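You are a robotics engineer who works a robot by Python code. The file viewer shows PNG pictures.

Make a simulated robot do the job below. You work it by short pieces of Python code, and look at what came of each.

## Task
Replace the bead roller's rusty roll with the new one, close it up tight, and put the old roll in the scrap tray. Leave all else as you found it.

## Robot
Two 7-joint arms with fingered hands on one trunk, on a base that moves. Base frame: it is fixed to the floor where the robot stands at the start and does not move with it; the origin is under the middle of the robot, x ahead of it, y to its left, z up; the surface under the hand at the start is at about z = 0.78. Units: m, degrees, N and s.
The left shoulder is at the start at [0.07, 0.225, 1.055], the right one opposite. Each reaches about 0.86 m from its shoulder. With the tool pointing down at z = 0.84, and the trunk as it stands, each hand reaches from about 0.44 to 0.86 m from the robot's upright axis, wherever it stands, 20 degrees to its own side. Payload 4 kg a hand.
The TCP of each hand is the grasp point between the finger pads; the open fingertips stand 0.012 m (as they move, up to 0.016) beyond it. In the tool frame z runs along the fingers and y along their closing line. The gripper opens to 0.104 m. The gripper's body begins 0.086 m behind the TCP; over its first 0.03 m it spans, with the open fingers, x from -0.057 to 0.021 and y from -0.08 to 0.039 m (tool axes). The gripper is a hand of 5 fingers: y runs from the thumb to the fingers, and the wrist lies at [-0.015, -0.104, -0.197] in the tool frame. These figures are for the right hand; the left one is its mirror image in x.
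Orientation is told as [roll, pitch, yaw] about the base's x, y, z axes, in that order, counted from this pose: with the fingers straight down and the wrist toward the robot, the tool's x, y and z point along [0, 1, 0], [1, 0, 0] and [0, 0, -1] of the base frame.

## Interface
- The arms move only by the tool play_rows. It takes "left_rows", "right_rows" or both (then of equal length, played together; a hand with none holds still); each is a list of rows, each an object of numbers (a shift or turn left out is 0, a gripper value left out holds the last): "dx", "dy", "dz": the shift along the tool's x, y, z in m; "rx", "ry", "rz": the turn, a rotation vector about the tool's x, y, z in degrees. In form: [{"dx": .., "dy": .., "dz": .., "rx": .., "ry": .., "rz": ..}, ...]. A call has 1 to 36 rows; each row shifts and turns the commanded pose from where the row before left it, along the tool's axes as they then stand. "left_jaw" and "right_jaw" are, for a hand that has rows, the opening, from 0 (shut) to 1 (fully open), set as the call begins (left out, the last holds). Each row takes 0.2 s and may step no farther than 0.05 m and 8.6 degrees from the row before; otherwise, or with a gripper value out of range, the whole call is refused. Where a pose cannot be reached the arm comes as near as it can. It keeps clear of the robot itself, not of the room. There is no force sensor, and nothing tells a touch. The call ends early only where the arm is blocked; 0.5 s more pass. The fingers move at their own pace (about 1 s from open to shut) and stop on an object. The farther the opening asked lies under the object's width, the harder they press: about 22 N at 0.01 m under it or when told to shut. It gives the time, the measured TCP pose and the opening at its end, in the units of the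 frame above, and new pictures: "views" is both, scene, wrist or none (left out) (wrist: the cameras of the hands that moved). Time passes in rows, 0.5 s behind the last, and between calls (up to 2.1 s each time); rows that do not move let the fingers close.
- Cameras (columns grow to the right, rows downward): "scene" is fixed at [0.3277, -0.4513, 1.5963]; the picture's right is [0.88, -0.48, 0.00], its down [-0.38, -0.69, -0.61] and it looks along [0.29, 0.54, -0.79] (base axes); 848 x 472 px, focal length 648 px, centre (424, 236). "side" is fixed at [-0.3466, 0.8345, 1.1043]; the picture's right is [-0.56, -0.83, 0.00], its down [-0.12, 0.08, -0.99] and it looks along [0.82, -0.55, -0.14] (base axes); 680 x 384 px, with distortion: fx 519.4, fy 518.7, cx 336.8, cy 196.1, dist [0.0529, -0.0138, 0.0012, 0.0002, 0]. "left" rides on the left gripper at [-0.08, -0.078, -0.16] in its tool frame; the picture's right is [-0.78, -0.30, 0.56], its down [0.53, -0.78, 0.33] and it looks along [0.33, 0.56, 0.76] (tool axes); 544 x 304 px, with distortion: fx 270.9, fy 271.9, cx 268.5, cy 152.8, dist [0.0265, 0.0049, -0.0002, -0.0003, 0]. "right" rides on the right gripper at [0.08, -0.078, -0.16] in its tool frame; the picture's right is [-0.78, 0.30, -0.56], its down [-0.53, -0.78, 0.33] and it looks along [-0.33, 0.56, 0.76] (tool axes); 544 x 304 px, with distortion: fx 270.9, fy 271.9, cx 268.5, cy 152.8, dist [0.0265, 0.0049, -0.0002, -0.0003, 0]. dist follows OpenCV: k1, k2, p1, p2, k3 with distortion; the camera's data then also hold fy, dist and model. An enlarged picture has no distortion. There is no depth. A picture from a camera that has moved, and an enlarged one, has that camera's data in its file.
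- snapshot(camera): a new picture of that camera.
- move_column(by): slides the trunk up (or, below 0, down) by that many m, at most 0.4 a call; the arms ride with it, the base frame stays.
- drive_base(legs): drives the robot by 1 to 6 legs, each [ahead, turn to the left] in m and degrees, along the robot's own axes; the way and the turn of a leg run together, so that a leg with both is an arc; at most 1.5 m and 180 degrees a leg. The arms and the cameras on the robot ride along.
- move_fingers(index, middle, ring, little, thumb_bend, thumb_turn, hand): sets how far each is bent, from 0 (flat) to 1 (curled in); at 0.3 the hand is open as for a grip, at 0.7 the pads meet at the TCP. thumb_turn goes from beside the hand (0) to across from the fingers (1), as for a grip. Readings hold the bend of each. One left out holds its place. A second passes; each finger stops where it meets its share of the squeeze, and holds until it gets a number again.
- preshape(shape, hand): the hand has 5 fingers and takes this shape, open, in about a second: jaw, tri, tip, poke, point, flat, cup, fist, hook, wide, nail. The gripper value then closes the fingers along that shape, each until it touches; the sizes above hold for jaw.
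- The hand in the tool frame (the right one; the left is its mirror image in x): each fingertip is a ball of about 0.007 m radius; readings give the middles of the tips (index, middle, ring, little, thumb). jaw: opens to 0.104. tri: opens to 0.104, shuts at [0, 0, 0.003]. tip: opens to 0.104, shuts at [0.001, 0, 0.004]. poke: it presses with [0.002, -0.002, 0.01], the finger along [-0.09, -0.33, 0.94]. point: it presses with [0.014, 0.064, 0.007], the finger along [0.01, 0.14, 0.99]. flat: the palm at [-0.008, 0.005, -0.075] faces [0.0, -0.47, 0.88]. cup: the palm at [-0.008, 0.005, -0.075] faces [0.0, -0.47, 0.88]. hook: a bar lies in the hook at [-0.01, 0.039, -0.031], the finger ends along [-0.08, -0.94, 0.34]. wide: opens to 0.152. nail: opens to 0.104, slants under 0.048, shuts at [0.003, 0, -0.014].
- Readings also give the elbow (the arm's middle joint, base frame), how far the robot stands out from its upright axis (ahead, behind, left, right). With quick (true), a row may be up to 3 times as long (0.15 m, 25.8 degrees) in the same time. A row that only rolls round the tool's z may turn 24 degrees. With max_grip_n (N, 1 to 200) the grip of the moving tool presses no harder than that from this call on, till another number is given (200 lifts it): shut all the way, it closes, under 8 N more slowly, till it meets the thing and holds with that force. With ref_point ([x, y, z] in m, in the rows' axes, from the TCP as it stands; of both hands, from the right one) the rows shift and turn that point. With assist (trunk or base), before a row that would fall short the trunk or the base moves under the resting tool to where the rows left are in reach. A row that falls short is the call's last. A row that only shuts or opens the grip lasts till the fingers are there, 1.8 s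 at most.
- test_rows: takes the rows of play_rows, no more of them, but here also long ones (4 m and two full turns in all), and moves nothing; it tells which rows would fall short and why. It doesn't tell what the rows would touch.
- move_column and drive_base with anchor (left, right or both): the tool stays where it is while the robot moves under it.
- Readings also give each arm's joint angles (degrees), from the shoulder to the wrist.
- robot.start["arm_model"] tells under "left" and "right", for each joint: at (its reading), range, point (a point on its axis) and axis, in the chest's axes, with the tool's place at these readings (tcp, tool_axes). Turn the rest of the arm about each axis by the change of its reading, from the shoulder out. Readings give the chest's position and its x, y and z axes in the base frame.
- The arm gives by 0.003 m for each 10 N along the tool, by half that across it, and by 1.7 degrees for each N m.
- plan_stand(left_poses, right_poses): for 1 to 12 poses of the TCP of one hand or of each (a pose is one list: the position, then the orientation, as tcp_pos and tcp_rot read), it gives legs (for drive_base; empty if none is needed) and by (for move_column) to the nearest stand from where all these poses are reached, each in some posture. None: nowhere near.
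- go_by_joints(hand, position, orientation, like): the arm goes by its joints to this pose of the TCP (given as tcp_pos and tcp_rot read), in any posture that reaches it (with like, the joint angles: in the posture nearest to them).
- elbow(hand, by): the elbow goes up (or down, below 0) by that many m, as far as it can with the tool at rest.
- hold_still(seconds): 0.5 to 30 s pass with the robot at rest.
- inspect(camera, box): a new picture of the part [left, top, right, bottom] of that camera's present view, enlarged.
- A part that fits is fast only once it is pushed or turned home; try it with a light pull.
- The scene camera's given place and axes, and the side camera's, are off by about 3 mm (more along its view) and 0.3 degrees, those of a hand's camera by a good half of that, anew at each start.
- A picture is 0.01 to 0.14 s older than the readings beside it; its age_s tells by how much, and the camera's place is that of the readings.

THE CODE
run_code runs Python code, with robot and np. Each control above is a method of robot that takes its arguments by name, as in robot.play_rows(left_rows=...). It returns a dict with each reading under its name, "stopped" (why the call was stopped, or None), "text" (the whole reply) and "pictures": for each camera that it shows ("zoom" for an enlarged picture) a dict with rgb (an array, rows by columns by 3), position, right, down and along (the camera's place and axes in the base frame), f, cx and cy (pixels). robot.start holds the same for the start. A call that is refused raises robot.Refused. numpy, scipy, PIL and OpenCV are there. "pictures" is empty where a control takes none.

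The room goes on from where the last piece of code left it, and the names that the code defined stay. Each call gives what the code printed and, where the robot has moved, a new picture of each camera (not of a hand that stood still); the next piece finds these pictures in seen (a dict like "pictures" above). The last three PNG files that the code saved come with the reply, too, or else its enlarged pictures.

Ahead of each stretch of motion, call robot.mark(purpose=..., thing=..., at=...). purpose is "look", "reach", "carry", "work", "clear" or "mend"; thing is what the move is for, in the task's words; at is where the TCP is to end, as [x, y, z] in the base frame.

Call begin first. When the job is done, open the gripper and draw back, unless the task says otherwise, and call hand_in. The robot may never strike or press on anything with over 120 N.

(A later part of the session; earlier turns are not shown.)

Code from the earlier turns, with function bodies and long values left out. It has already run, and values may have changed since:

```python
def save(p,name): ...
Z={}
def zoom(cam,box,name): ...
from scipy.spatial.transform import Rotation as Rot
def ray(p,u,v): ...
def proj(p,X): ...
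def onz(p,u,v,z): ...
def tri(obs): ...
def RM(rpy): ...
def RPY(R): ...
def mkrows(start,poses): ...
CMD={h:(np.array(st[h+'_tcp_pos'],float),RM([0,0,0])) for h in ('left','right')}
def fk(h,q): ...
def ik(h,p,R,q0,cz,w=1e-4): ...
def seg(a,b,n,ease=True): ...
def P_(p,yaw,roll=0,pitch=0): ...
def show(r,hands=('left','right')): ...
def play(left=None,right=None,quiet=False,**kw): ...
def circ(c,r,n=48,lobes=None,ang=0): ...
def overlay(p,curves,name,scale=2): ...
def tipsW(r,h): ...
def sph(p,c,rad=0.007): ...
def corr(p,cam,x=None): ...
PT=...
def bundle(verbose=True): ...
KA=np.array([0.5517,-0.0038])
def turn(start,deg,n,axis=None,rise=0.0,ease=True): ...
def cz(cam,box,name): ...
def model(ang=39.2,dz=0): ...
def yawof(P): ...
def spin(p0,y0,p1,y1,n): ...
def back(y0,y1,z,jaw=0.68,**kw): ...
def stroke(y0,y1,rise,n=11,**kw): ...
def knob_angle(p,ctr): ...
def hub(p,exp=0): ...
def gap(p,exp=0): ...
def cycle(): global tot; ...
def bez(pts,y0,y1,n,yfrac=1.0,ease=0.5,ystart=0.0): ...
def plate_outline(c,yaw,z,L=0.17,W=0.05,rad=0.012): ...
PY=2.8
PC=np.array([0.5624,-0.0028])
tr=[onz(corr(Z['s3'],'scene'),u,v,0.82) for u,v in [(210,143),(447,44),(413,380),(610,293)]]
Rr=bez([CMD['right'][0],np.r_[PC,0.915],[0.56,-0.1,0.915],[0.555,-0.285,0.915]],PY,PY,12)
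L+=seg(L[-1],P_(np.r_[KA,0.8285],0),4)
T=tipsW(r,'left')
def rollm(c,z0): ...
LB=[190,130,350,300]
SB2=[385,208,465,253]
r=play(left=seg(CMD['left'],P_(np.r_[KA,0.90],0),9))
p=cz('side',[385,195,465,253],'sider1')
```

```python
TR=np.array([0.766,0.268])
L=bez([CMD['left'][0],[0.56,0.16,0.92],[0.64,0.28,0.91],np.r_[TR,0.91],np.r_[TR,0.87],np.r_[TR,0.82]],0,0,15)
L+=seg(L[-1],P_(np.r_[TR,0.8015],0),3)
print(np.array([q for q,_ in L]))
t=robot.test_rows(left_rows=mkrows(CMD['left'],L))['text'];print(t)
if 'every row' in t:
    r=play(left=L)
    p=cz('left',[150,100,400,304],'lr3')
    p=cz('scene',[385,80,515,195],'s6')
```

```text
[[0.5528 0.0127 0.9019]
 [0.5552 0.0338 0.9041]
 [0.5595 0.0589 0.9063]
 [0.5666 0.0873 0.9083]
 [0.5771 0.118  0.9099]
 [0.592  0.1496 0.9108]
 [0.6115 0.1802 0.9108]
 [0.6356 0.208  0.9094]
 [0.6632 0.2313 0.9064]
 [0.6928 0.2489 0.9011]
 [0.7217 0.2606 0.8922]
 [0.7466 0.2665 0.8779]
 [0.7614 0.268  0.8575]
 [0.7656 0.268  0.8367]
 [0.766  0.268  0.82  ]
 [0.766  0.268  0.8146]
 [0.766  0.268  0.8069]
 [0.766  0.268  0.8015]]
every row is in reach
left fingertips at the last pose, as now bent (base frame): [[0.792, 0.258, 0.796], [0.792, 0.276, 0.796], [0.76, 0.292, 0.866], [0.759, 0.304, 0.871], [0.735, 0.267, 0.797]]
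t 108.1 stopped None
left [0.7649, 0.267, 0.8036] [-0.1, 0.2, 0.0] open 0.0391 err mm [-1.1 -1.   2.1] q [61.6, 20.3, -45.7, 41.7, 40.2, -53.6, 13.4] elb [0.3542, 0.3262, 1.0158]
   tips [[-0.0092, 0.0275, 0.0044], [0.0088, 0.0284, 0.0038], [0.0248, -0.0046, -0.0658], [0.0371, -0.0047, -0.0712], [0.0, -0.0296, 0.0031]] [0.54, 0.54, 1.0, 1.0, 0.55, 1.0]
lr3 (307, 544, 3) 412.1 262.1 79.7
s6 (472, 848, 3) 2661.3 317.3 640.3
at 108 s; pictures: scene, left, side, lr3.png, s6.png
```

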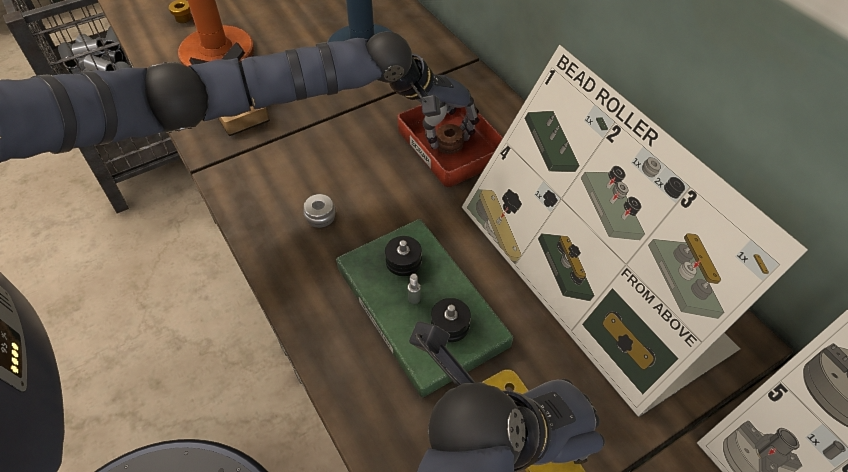

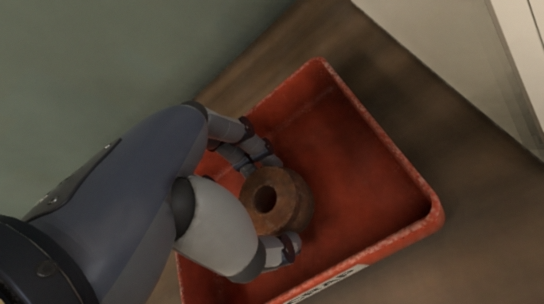

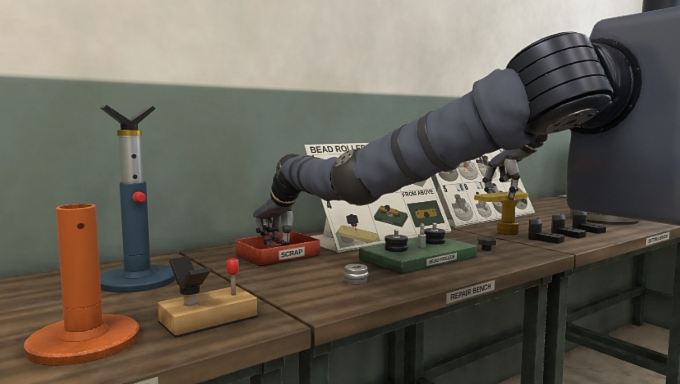

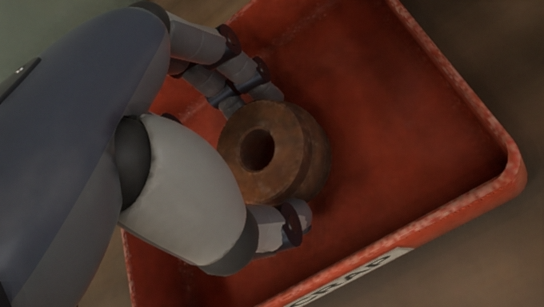

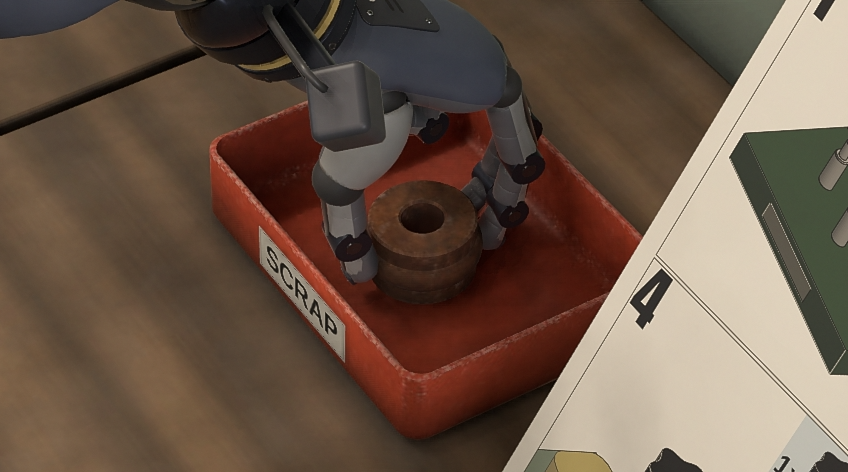

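```python
robot.mark(purpose='clear',thing='rusty roll in the scrap tray',at=[0.766,0.268,0.85])
r=play(left=[CMD['left']]+[P_(np.r_[TR,z],0) for z in (0.811,0.828,0.848)],left_jaw=0.62,quiet=True)
NR=PT['roll'][:2].copy()
robot.mark(purpose='reach',thing='new roll',at=[float(NR[0]),float(NR[1]),0.7985])
L=bez([CMD['left'][0],np.r_[TR,0.90],[0.6,0.24,0.9],np.r_[NR,0.91],np.r_[NR,0.835]],0,0,11,ease=0.4)
L+=seg(L[-1],P_(np.r_[NR,0.7985],0),4)
print(np.array([q for q,_ in L]))
t=robot.test_rows(left_rows=mkrows(CMD['left'],L))['text'];print(t)
if 'every row' in t:
    r=play(left=L,left_jaw=0.7)
    T=tipsW(r,'left');print(T)
    p=cz('left',LB,'ln0'); overlay(p,rollm(NR,0.78)+[sph(p,T[i]) for i in (0,1,4)],'ln0o')
    p=cz('scene',[385,80,515,195],'s6')
```

```text
[[0.7576 0.2666 0.8653]
 [0.7366 0.2631 0.8776]
 [0.7091 0.2586 0.8858]
 [0.6775 0.2535 0.8913]
 [0.6436 0.248  0.8944]
 [0.6087 0.2425 0.8951]
 [0.5746 0.2372 0.8929]
 [0.5432 0.2324 0.8866]
 [0.5175 0.2285 0.874 ]
 [0.5029 0.2264 0.8545]
 [0.4997 0.226  0.835 ]
 [0.4997 0.226  0.8278]
 [0.4997 0.226  0.8167]
 [0.4997 0.226  0.8057]
 [0.4997 0.226  0.7985]]
every row is in reach
left fingertips at the last pose, as now bent (base frame): [[0.536, 0.216, 0.794], [0.536, 0.234, 0.794], [0.49, 0.25, 0.853], [0.489, 0.262, 0.86], [0.457, 0.225, 0.795]]
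t 113.4 stopped None
left [0.498, 0.2249, 0.7966] [0.0, 0.2, -0.1] open 0.0714 err mm [-1.7 -1.1 -1.9] q [29.8, 51.5, -47.8, 119.3, 26.6, -74.1, 54.6] elb [0.189, 0.4715, 0.9715]
   tips [[-0.0089, 0.0434, 0.0043], [0.0085, 0.0425, 0.0039], [0.0245, -0.0071, -0.0543], [0.0372, -0.0074, -0.0621], [0.0005, -0.0436, 0.0023]] [0.42, 0.42, 0.95, 0.96, 0.43, 0.99]
[[0.5414 0.2159 0.7921]
 [0.5405 0.2333 0.7926]
 [0.4911 0.2494 0.8509]
 [0.4909 0.2621 0.8587]
 [0.4544 0.2255 0.7945]]
ln0 (307, 544, 3) 494.6 269.2 41.3
s6 (472, 848, 3) 2661.3 317.3 640.3
at 113 s; pictures: scene, left, side, ln0.png, ln0o.png, s6.png
```

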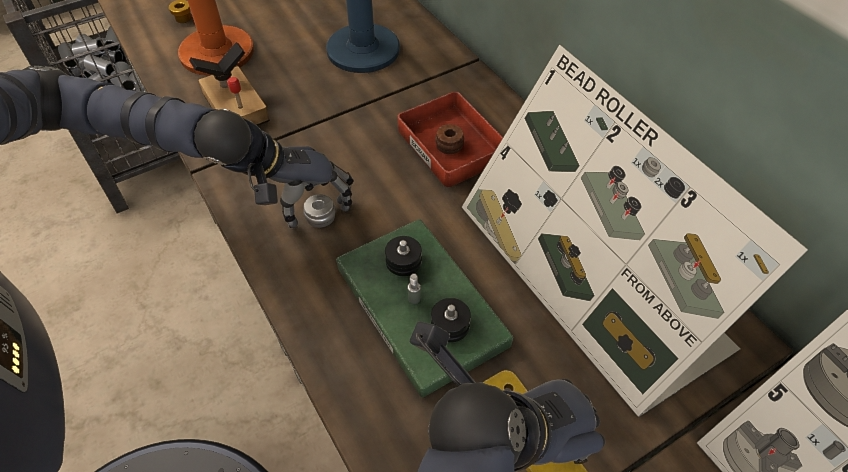

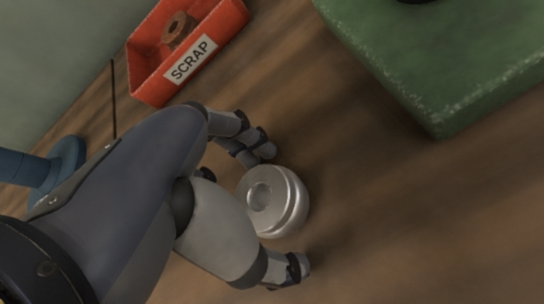

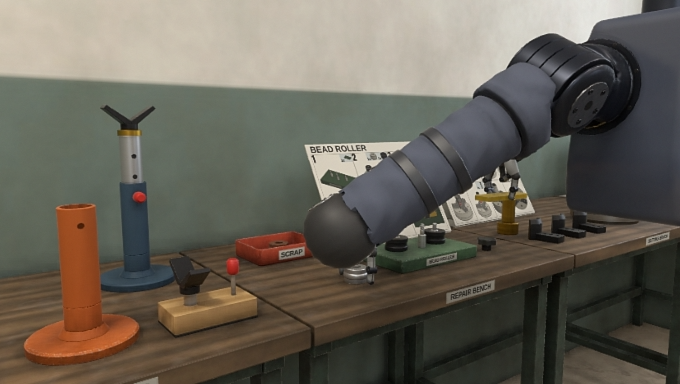

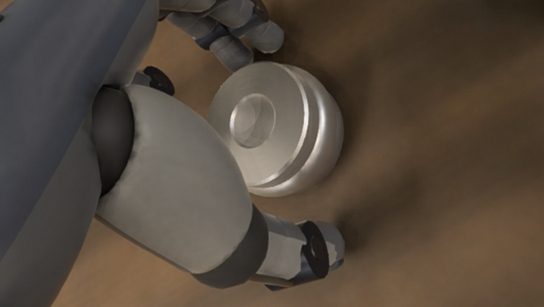

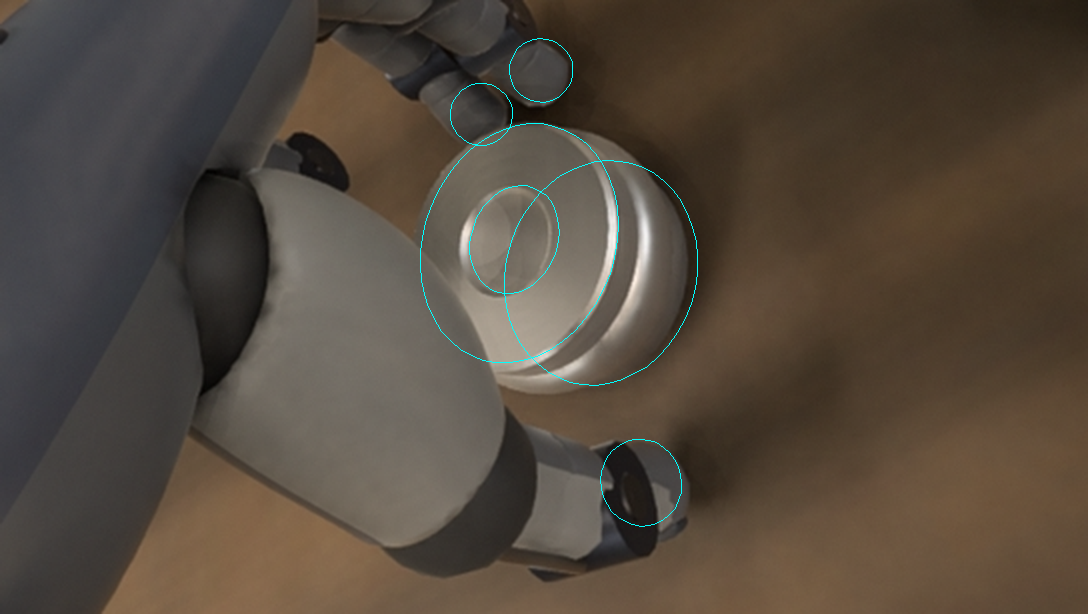

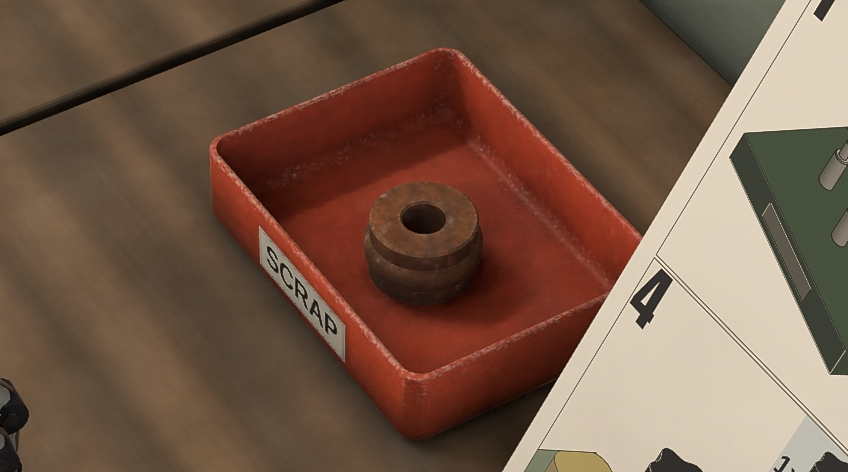

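```python
CMD['left']=(CMD['left'][0]+[-0.0015,-0.0005,-0.001],CMD['left'][1])
r=play(left=[P_(np.r_[NR+[0,0.0008],0.7985],0)]*6,left_jaw=0.0)
p=cz('left',LB,'ln1'); overlay(p,rollm(NR,0.78),'ln1o')
robot.mark(purpose='carry',thing='new roll, onto the middle pin',at=[0.5517,-0.0038,0.8285])
L=bez([CMD['left'][0],np.r_[NR,0.90],[0.51,0.17,0.92],[0.548,0.03,0.925],np.r_[KA,0.915],np.r_[KA,0.892]],0,0,14)
print(np.array([q for q,_ in L]))
r=play(left=L)
p=cz('left',LB,'ln2'); 
pS=cz('side',[392,200,452,245],'siden2')
pC=cz('scene',[380,238,460,310],'sn2')
```

```text
t 115.1 stopped None
left [0.4988, 0.2254, 0.7982] [0.0, 0.2, -0.1] open 0.0428 err mm [-0.9 -1.4 -0.3] q [30.0, 51.6, -47.6, 119.2, 27.0, -74.1, 54.3] elb [0.1881, 0.4786, 0.9697]
   tips [[-0.0092, 0.0271, 0.0039], [0.0085, 0.0286, 0.0046], [0.0253, -0.0064, -0.0575], [0.0359, -0.0083, -0.0659], [-0.0003, -0.0304, 0.0023]] [0.53, 0.53, 0.97, 0.98, 0.54, 1.0]
ln1 (307, 544, 3) 494.6 269.2 41.3
[[ 0.4998  0.2262  0.8116]
 [ 0.5002  0.2241  0.8283]
 [ 0.5013  0.2184  0.8479]
 [ 0.5038  0.2068  0.868 ]
 [ 0.508   0.1881  0.8854]
 [ 0.5135  0.1644  0.8982]
 [ 0.5197  0.138   0.9068]
 [ 0.5262  0.1108  0.9121]
 [ 0.5325  0.0841  0.9149]
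 [ 0.5384  0.0589  0.9155]
 [ 0.5436  0.036   0.9141]
 [ 0.5479  0.0164  0.9105]
 [ 0.5508  0.0015  0.9034]
 [ 0.5517 -0.0038  0.892 ]]
t 118.3 stopped None
left [0.55, -0.0068, 0.8912] [0.0, 0.2, 0.0] open 0.0389 err mm [-1.7 -3.  -0.8] q [54.9, 12.3, -59.9, 101.5, 21.8, -99.4, 62.0] elb [0.3453, 0.2806, 0.973]
   tips [[-0.0087, 0.0268, 0.0043], [0.0085, 0.0286, 0.0046], [0.0245, -0.0052, -0.0648], [0.0374, -0.006, -0.0706], [-0.0003, -0.0304, 0.0023]] [0.54, 0.53, 1.0, 1.0, 0.55, 1.0]
ln2 (307, 544, 3) 494.6 269.2 41.3
siden2 (385, 680, 3) 4437.2 -386.2 -33.0
sn2 (472, 848, 3) 4250.7 450.2 -13.1
at 118 s; pictures: scene, left, side, ln2.png, siden2.png, sn2.png
```

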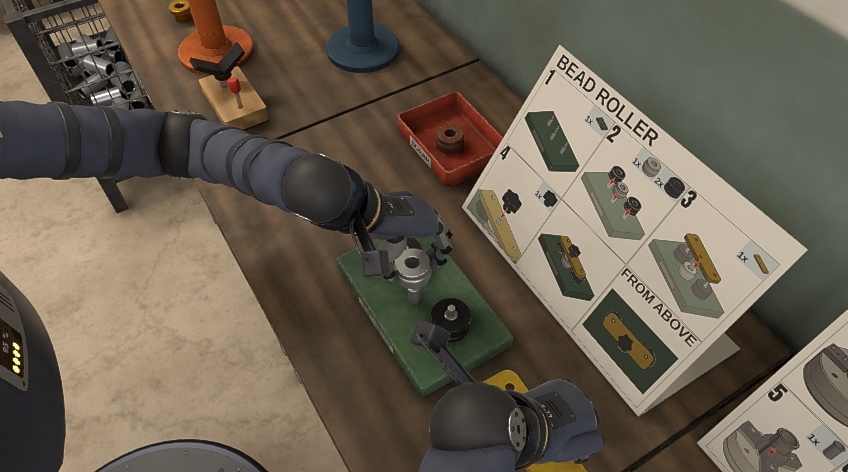

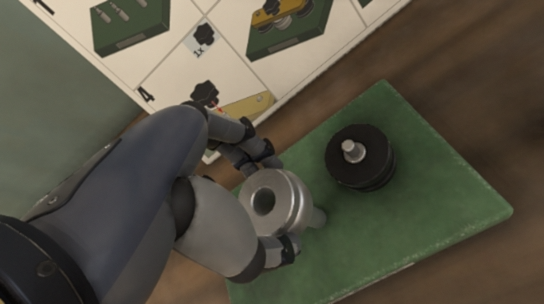

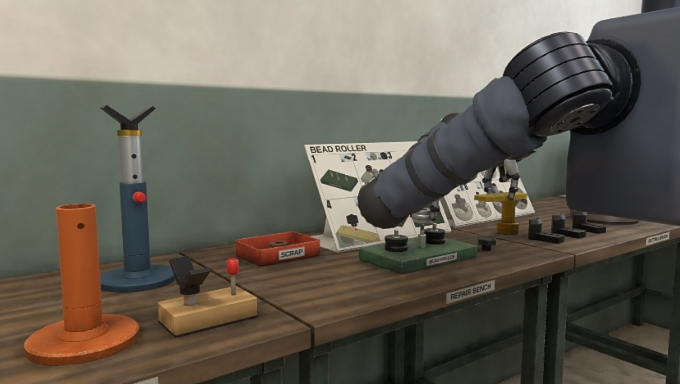

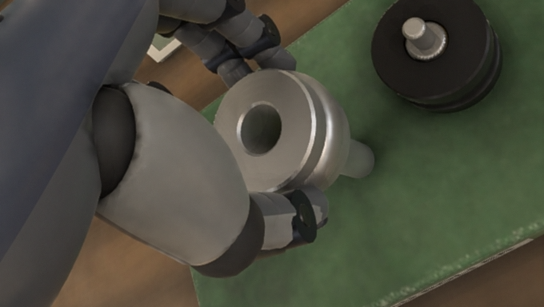

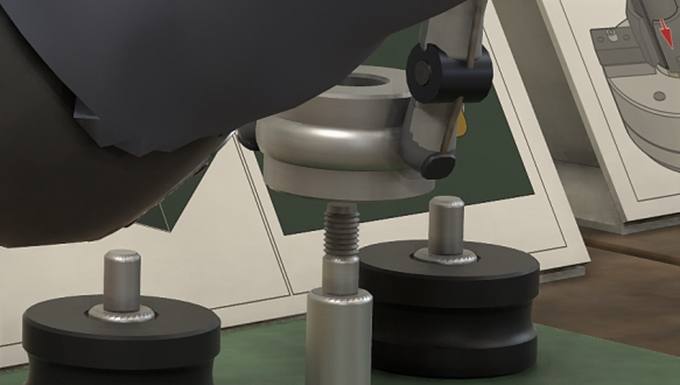

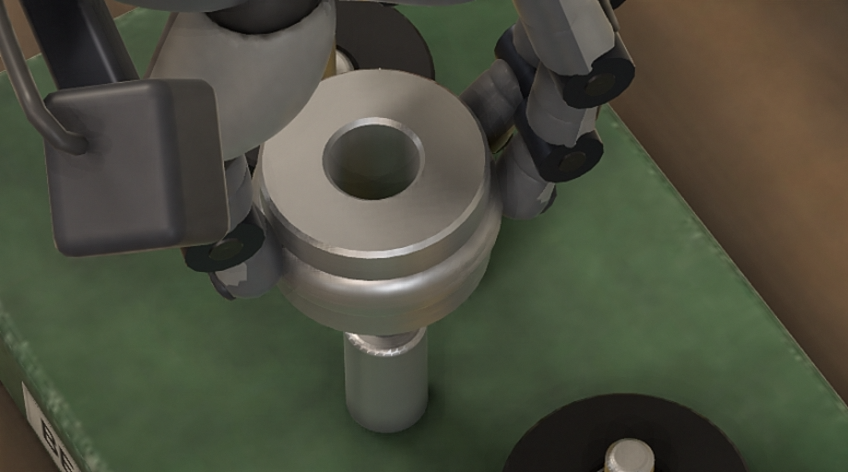

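```python
def roll3(c,tilt=(0,0)):
    Q=Rot.from_euler('xy',tilt,degrees=True).as_matrix()
    return [c+circ([0,0,z],rr)@Q.T for z,rr in ((0.015,0.0225),(0.015,0.0102),(-0.014,0.0235),(0,0.026))]
pin=[circ(np.r_[KA,0.8665],0.004),circ(np.r_[KA,0.81],0.009),circ(np.r_[KA,0.8405],0.009)]
pL=corr(Z['ln2'],'left')
print(tri([(pC,374,158),(pS,354,79)]),tri([(pC,374,158),(pL,259,128)]),tri([(pC,374,158),(pS,354,79),(pL,259,128)]))
c=tri([(pC,374,158),(pS,354,79)])[0]-[0,0,0.015]
overlay(pS,roll3(c)+pin,'o1');overlay(pC,roll3(c)+pin,'o2');overlay(pL,roll3(c)+pin,'o3')
```

```text
(array([ 0.5493, -0.0047,  0.9022]), [0.5, 0.5]) (array([ 0.5507, -0.0022,  0.8986]), [0.2, 0.2]) (array([ 0.5491, -0.0045,  0.9022]), [0.6, 0.4, 0.3])
at 118 s; pictures: o1.png, o2.png, o3.png
```

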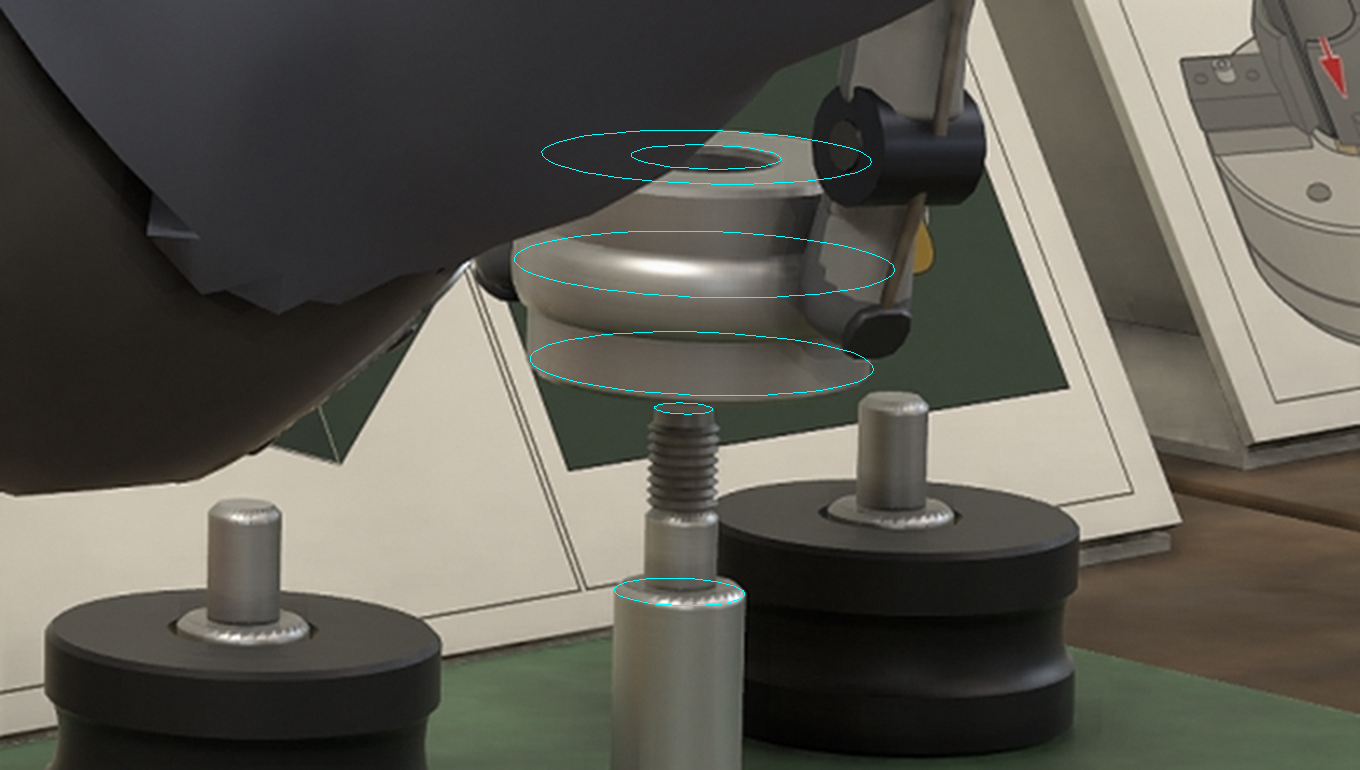

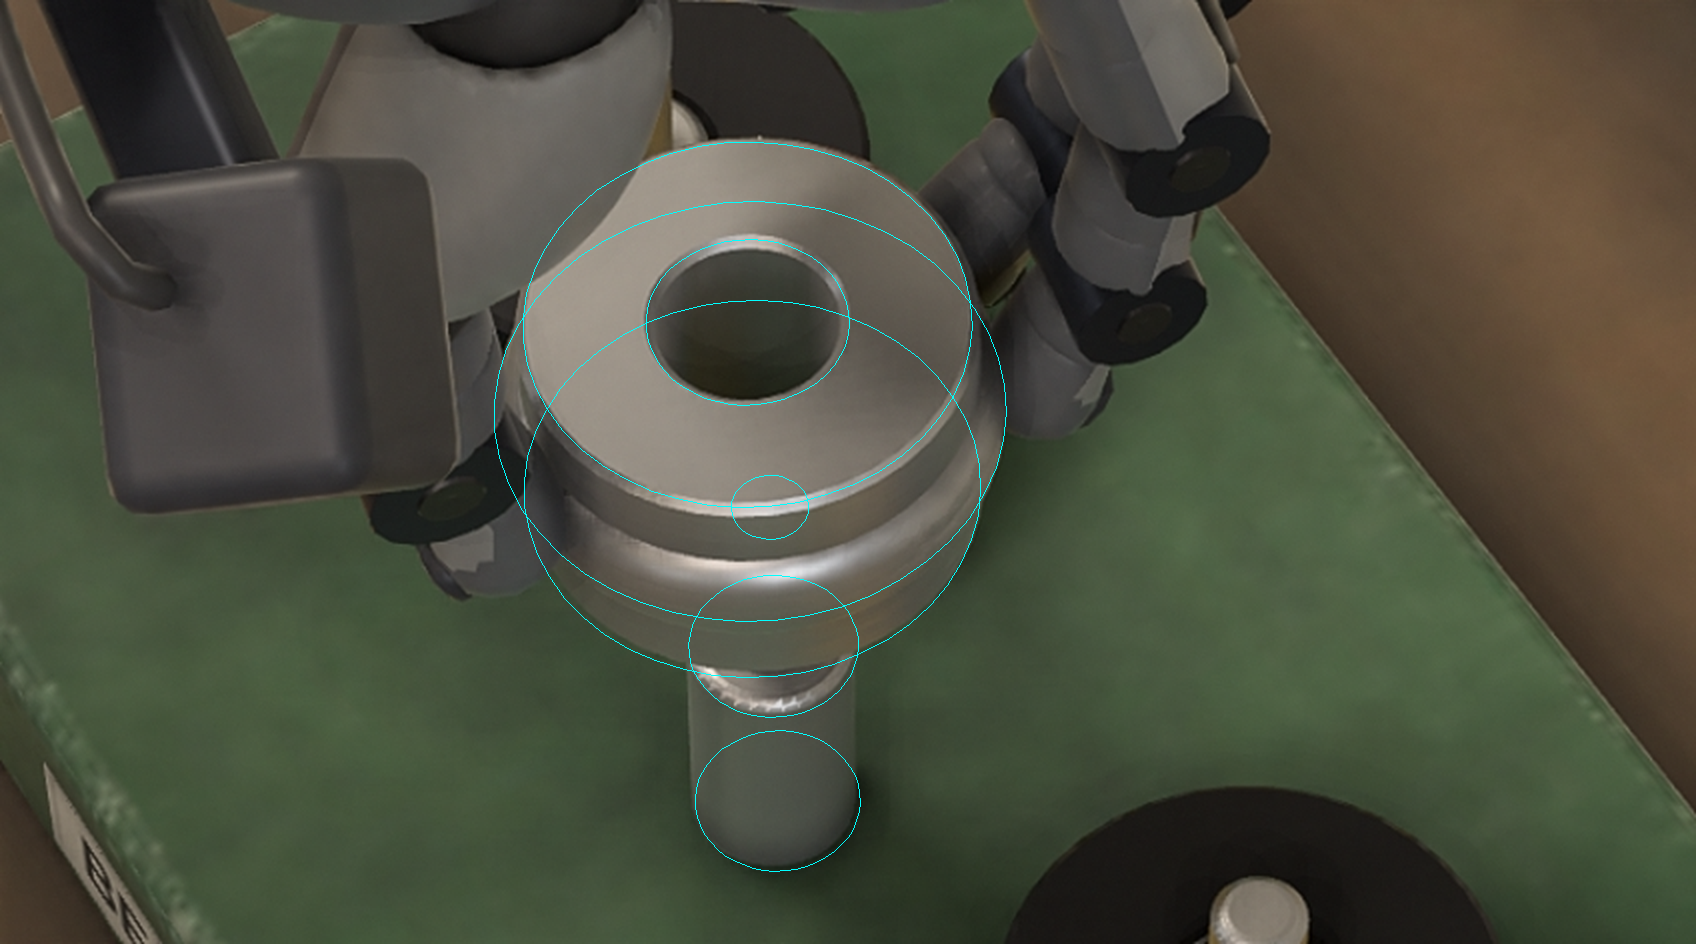

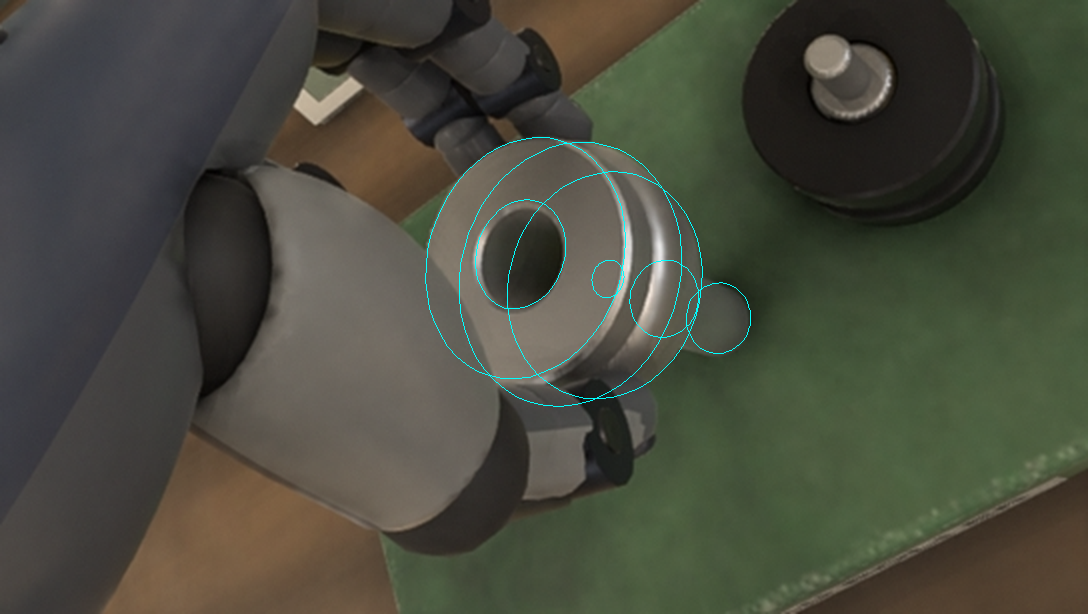

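```python
p0=CMD['left'][0]; q=p0+[0.002,0.001,0]
L=[P_(p0+[0.0014,0.0007,-0.002],0),P_(q+[0,0,-0.006],0),P_(q+[0,0,-0.013],0),P_(q+[0,0,-0.021],0),P_(q+[0,0,-0.027],0)]
r=play(left=L)
pS=cz('side',[392,208,452,253],'siden3')
pC=cz('scene',[380,243,460,315],'sn3')
c=np.r_[KA,0.8602]
overlay(pS,roll3(c)+pin,'o1');overlay(pC,roll3(c)+pin,'o2')
```

```text
t 119.7 stopped None
left [0.554, -0.0037, 0.8638] [0.0, 0.1, 0.0] open 0.0389 err mm [ 0.3 -0.9 -1.2] q [52.5, 13.1, -61.0, 100.0, 20.0, -95.8, 62.0] elb [0.3339, 0.2833, 0.9609]
   tips [[-0.0087, 0.0268, 0.0043], [0.0085, 0.0286, 0.0046], [0.0245, -0.0052, -0.0648], [0.0374, -0.006, -0.0706], [-0.0003, -0.0304, 0.0023]] [0.54, 0.53, 1.0, 1.0, 0.55, 1.0]
siden3 (385, 680, 3) 4445.3 -387.5 -101.8
sn3 (472, 848, 3) 4250.7 450.2 -45.9
at 120 s; pictures: scene, left, side, sn3.png, o1.png, o2.png
```

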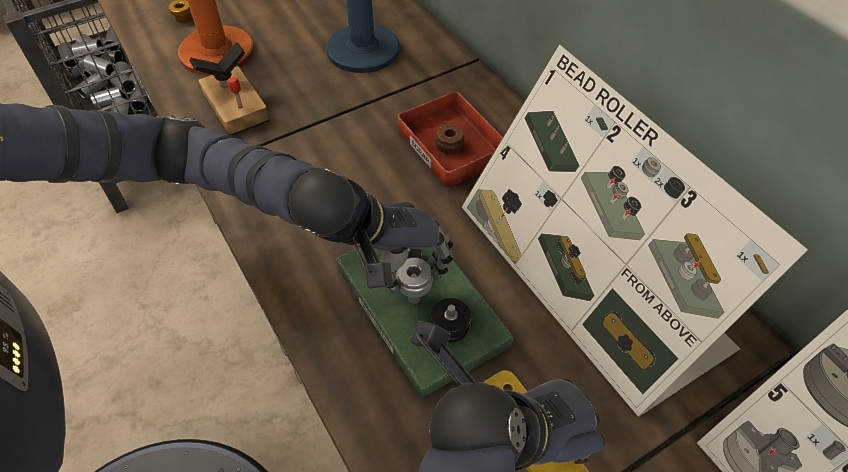

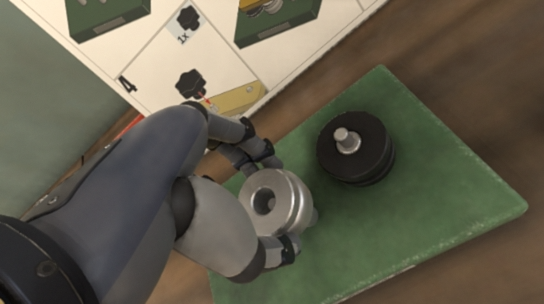

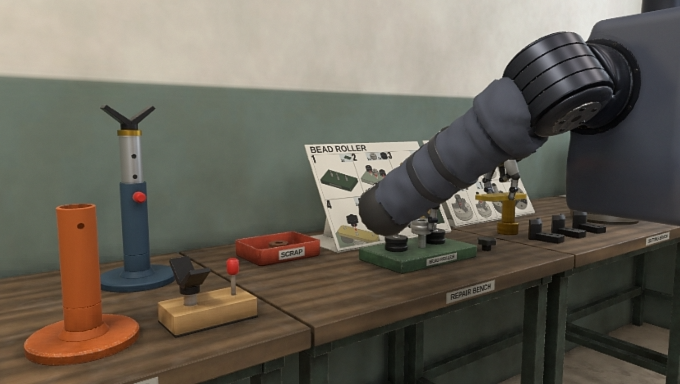

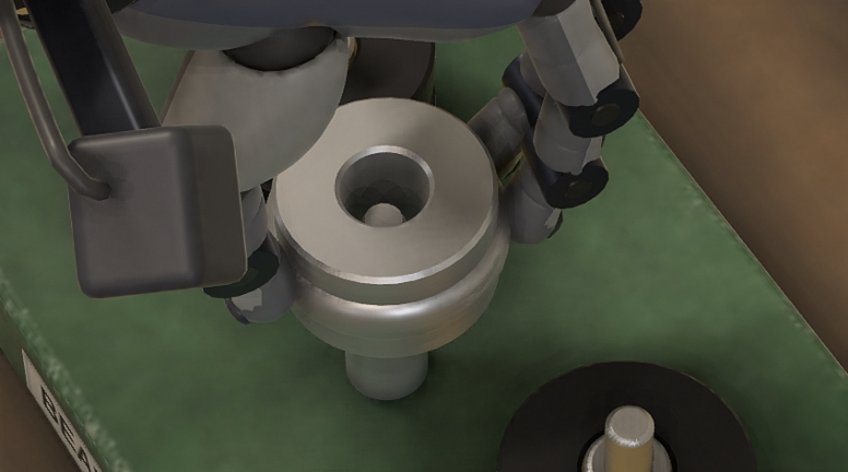

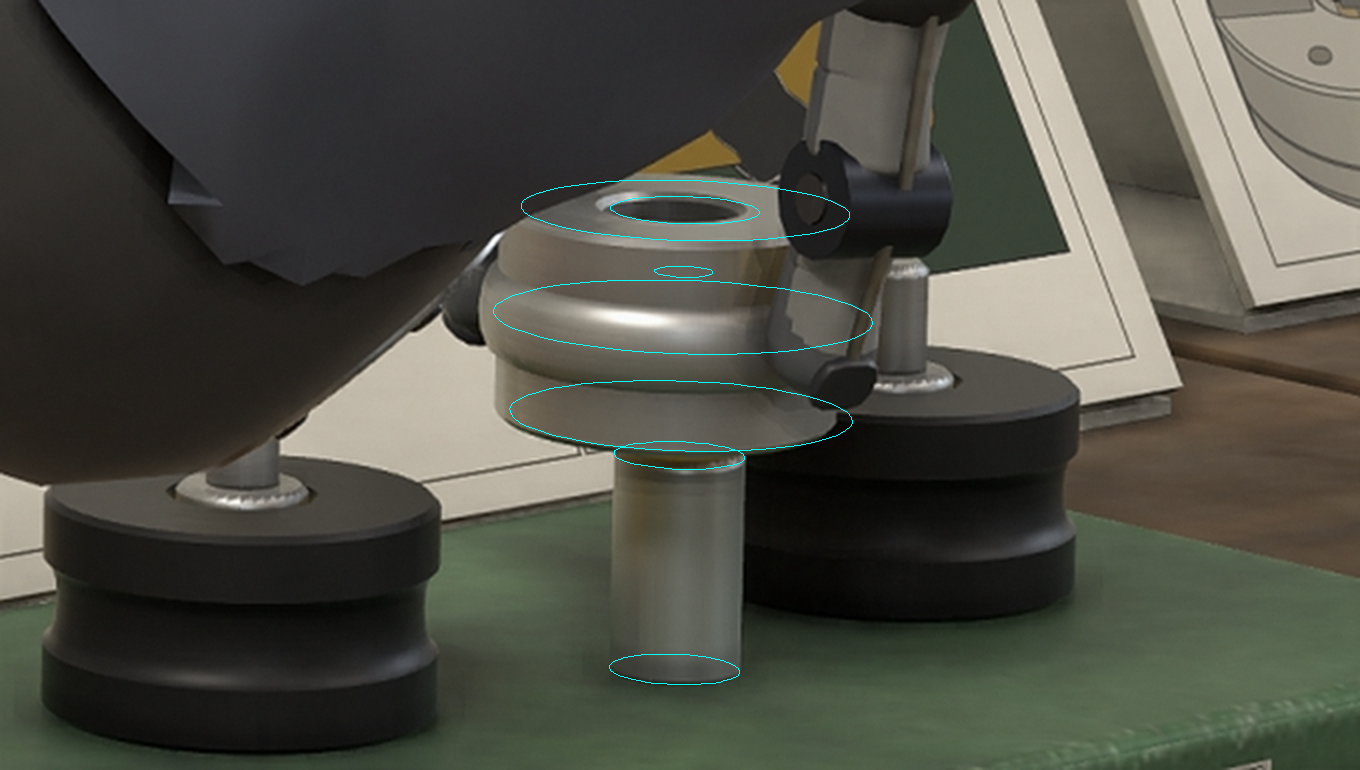

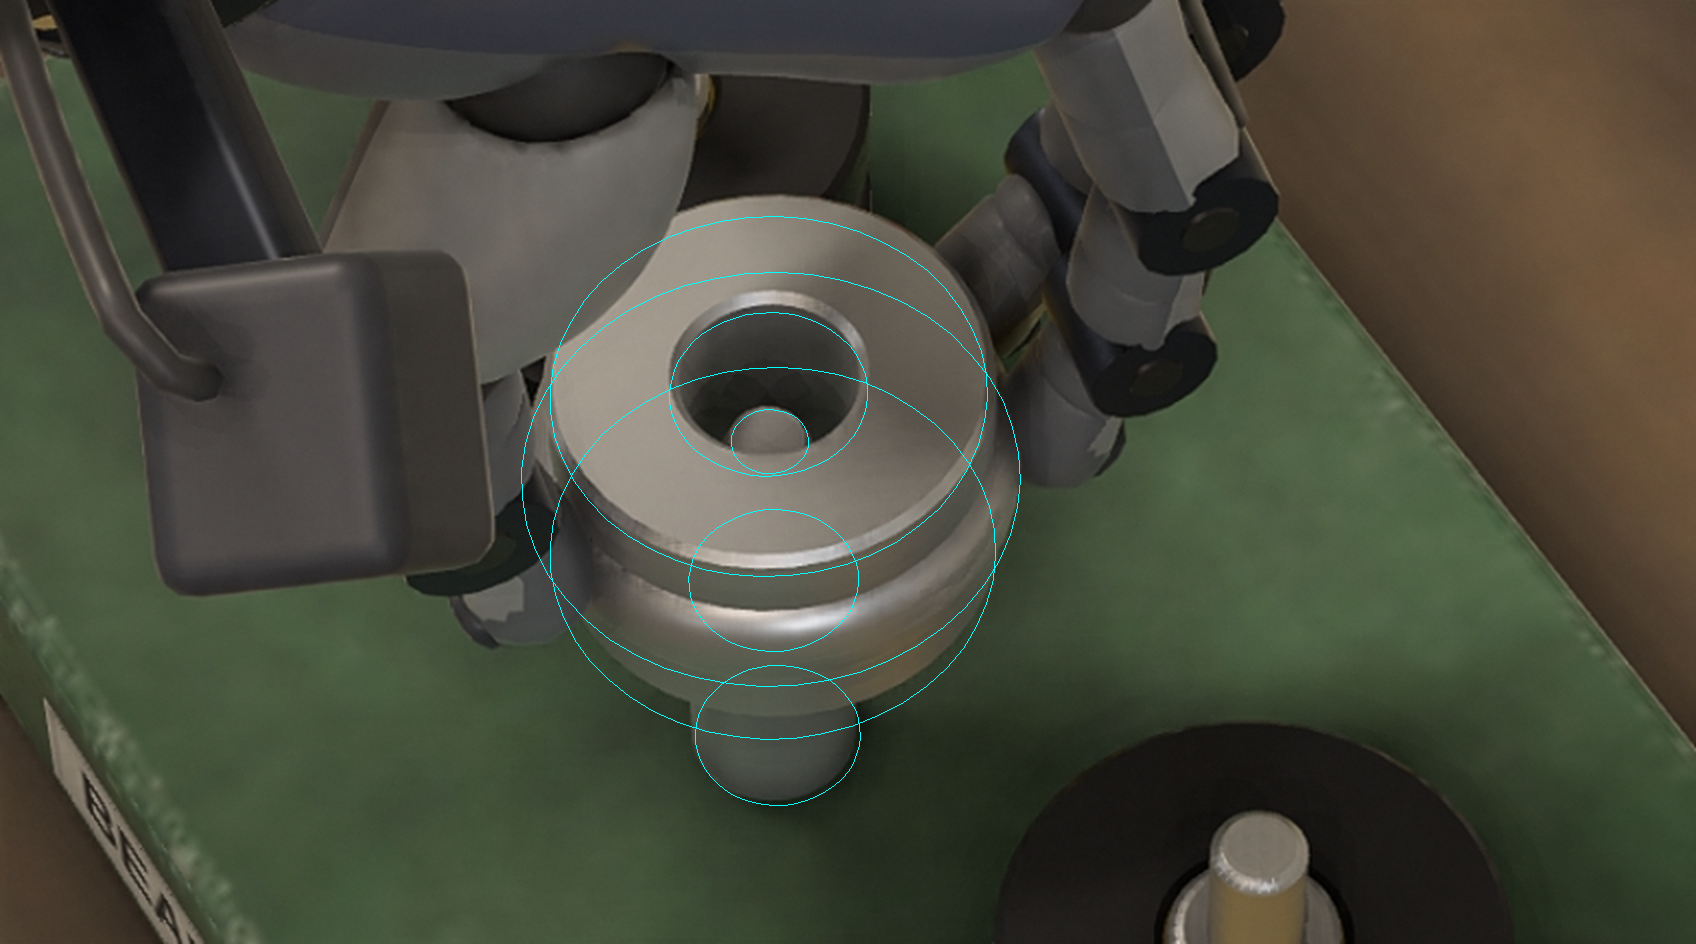

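```python
p0=CMD['left'][0]; q=p0+[-0.0011,-0.0016,0]
L=[P_(q+[0,0,-0.001],0),P_(q+[0,0,-0.003],0),P_(q+[0,0,-0.006],0),P_(q+[0,0,-0.009],0),P_(q+[0,0,-0.012],0)]
r=play(left=L)
pS=cz('side',[392,208,452,253],'siden4')
c=np.r_[KA,0.8482]
overlay(pS,roll3(c)+pin,'o1')
```

```text
t 121.0 stopped None
left [0.5513, -0.006, 0.8522] [0.0, 0.2, -0.1] open 0.0388 err mm [-1.3 -1.6 -0.8] q [51.4, 13.1, -61.7, 99.6, 19.0, -94.7, 62.4] elb [0.3271, 0.2841, 0.956]
   tips [[-0.0087, 0.0268, 0.0043], [0.0085, 0.0286, 0.0046], [0.0245, -0.0052, -0.0648], [0.0374, -0.006, -0.0706], [-0.0003, -0.0304, 0.0023]] [0.54, 0.53, 1.0, 1.0, 0.55, 1.0]
siden4 (385, 680, 3) 4445.3 -387.5 -101.8
at 121 s; pictures: scene, left, side, siden4.png, o1.png
```

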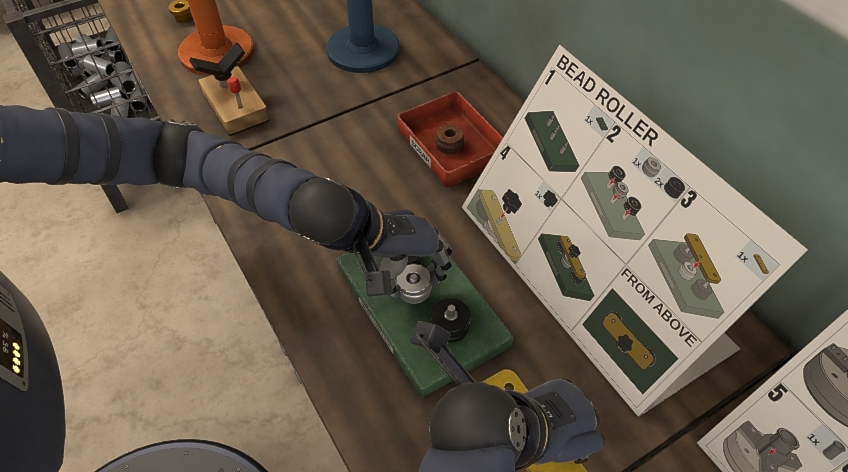

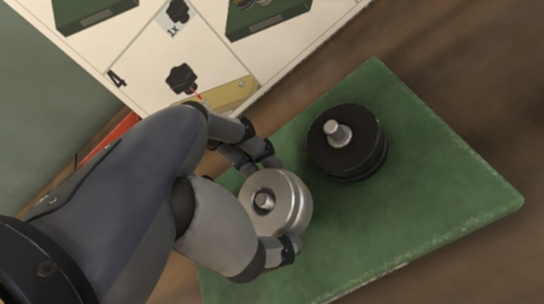

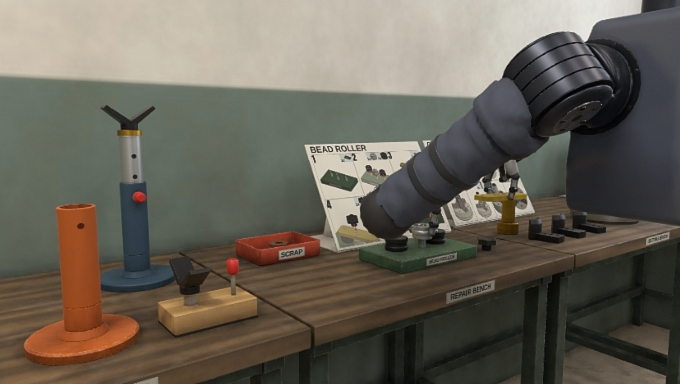

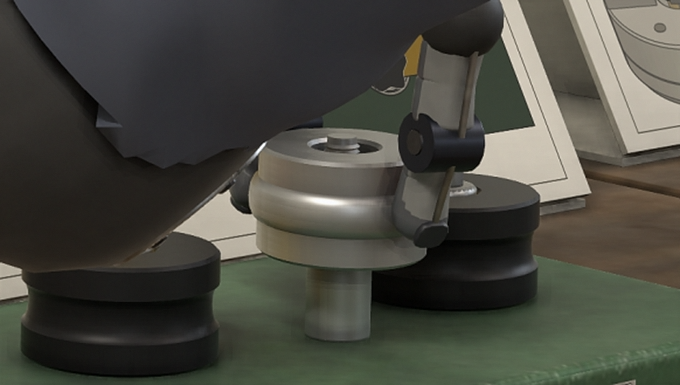

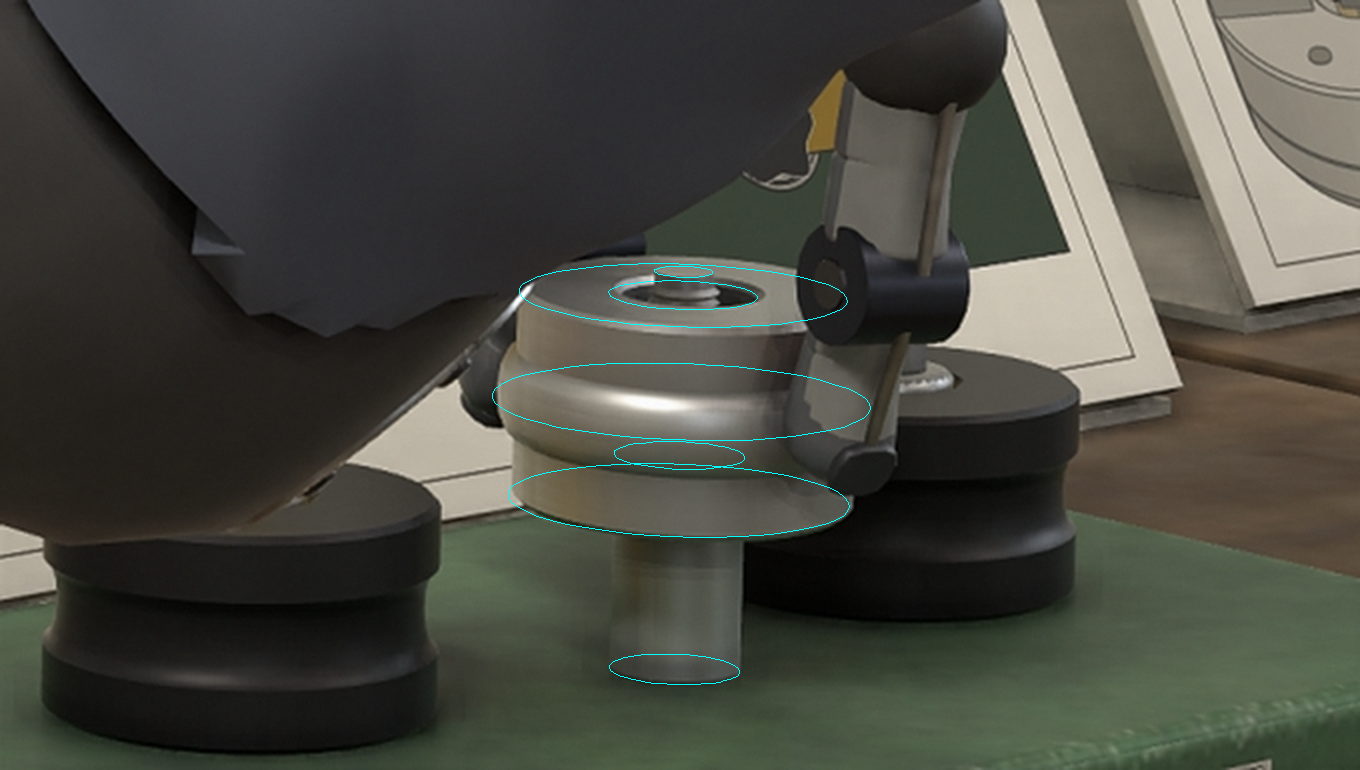

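```python
p0=CMD['left'][0]
r=play(left=seg(CMD['left'],P_(p0+[0.0003,0.0003,-0.0238],0),5))
pS=cz('side',[392,208,452,253],'siden5')
overlay(pS,roll3(np.r_[KA,0.825])+pin,'o1')
```

```text
t 122.3 stopped None
left [0.5512, -0.0051, 0.8294] [-0.1, 0.2, 0.0] open 0.0388 err mm [-1.7 -1.   0.2] q [49.8, 13.7, -63.3, 98.2, 17.6, -91.6, 63.3] elb [0.3227, 0.2864, 0.9488]
   tips [[-0.0076, 0.028, 0.0034], [0.0085, 0.0286, 0.0046], [0.0245, -0.0052, -0.0648], [0.0374, -0.006, -0.0706], [-0.0008, -0.03, 0.0031]] [0.54, 0.53, 1.0, 1.0, 0.55, 1.0]
siden5 (385, 680, 3) 4445.3 -387.5 -101.8
at 122 s; pictures: scene, left, side, siden5.png, o1.png
```

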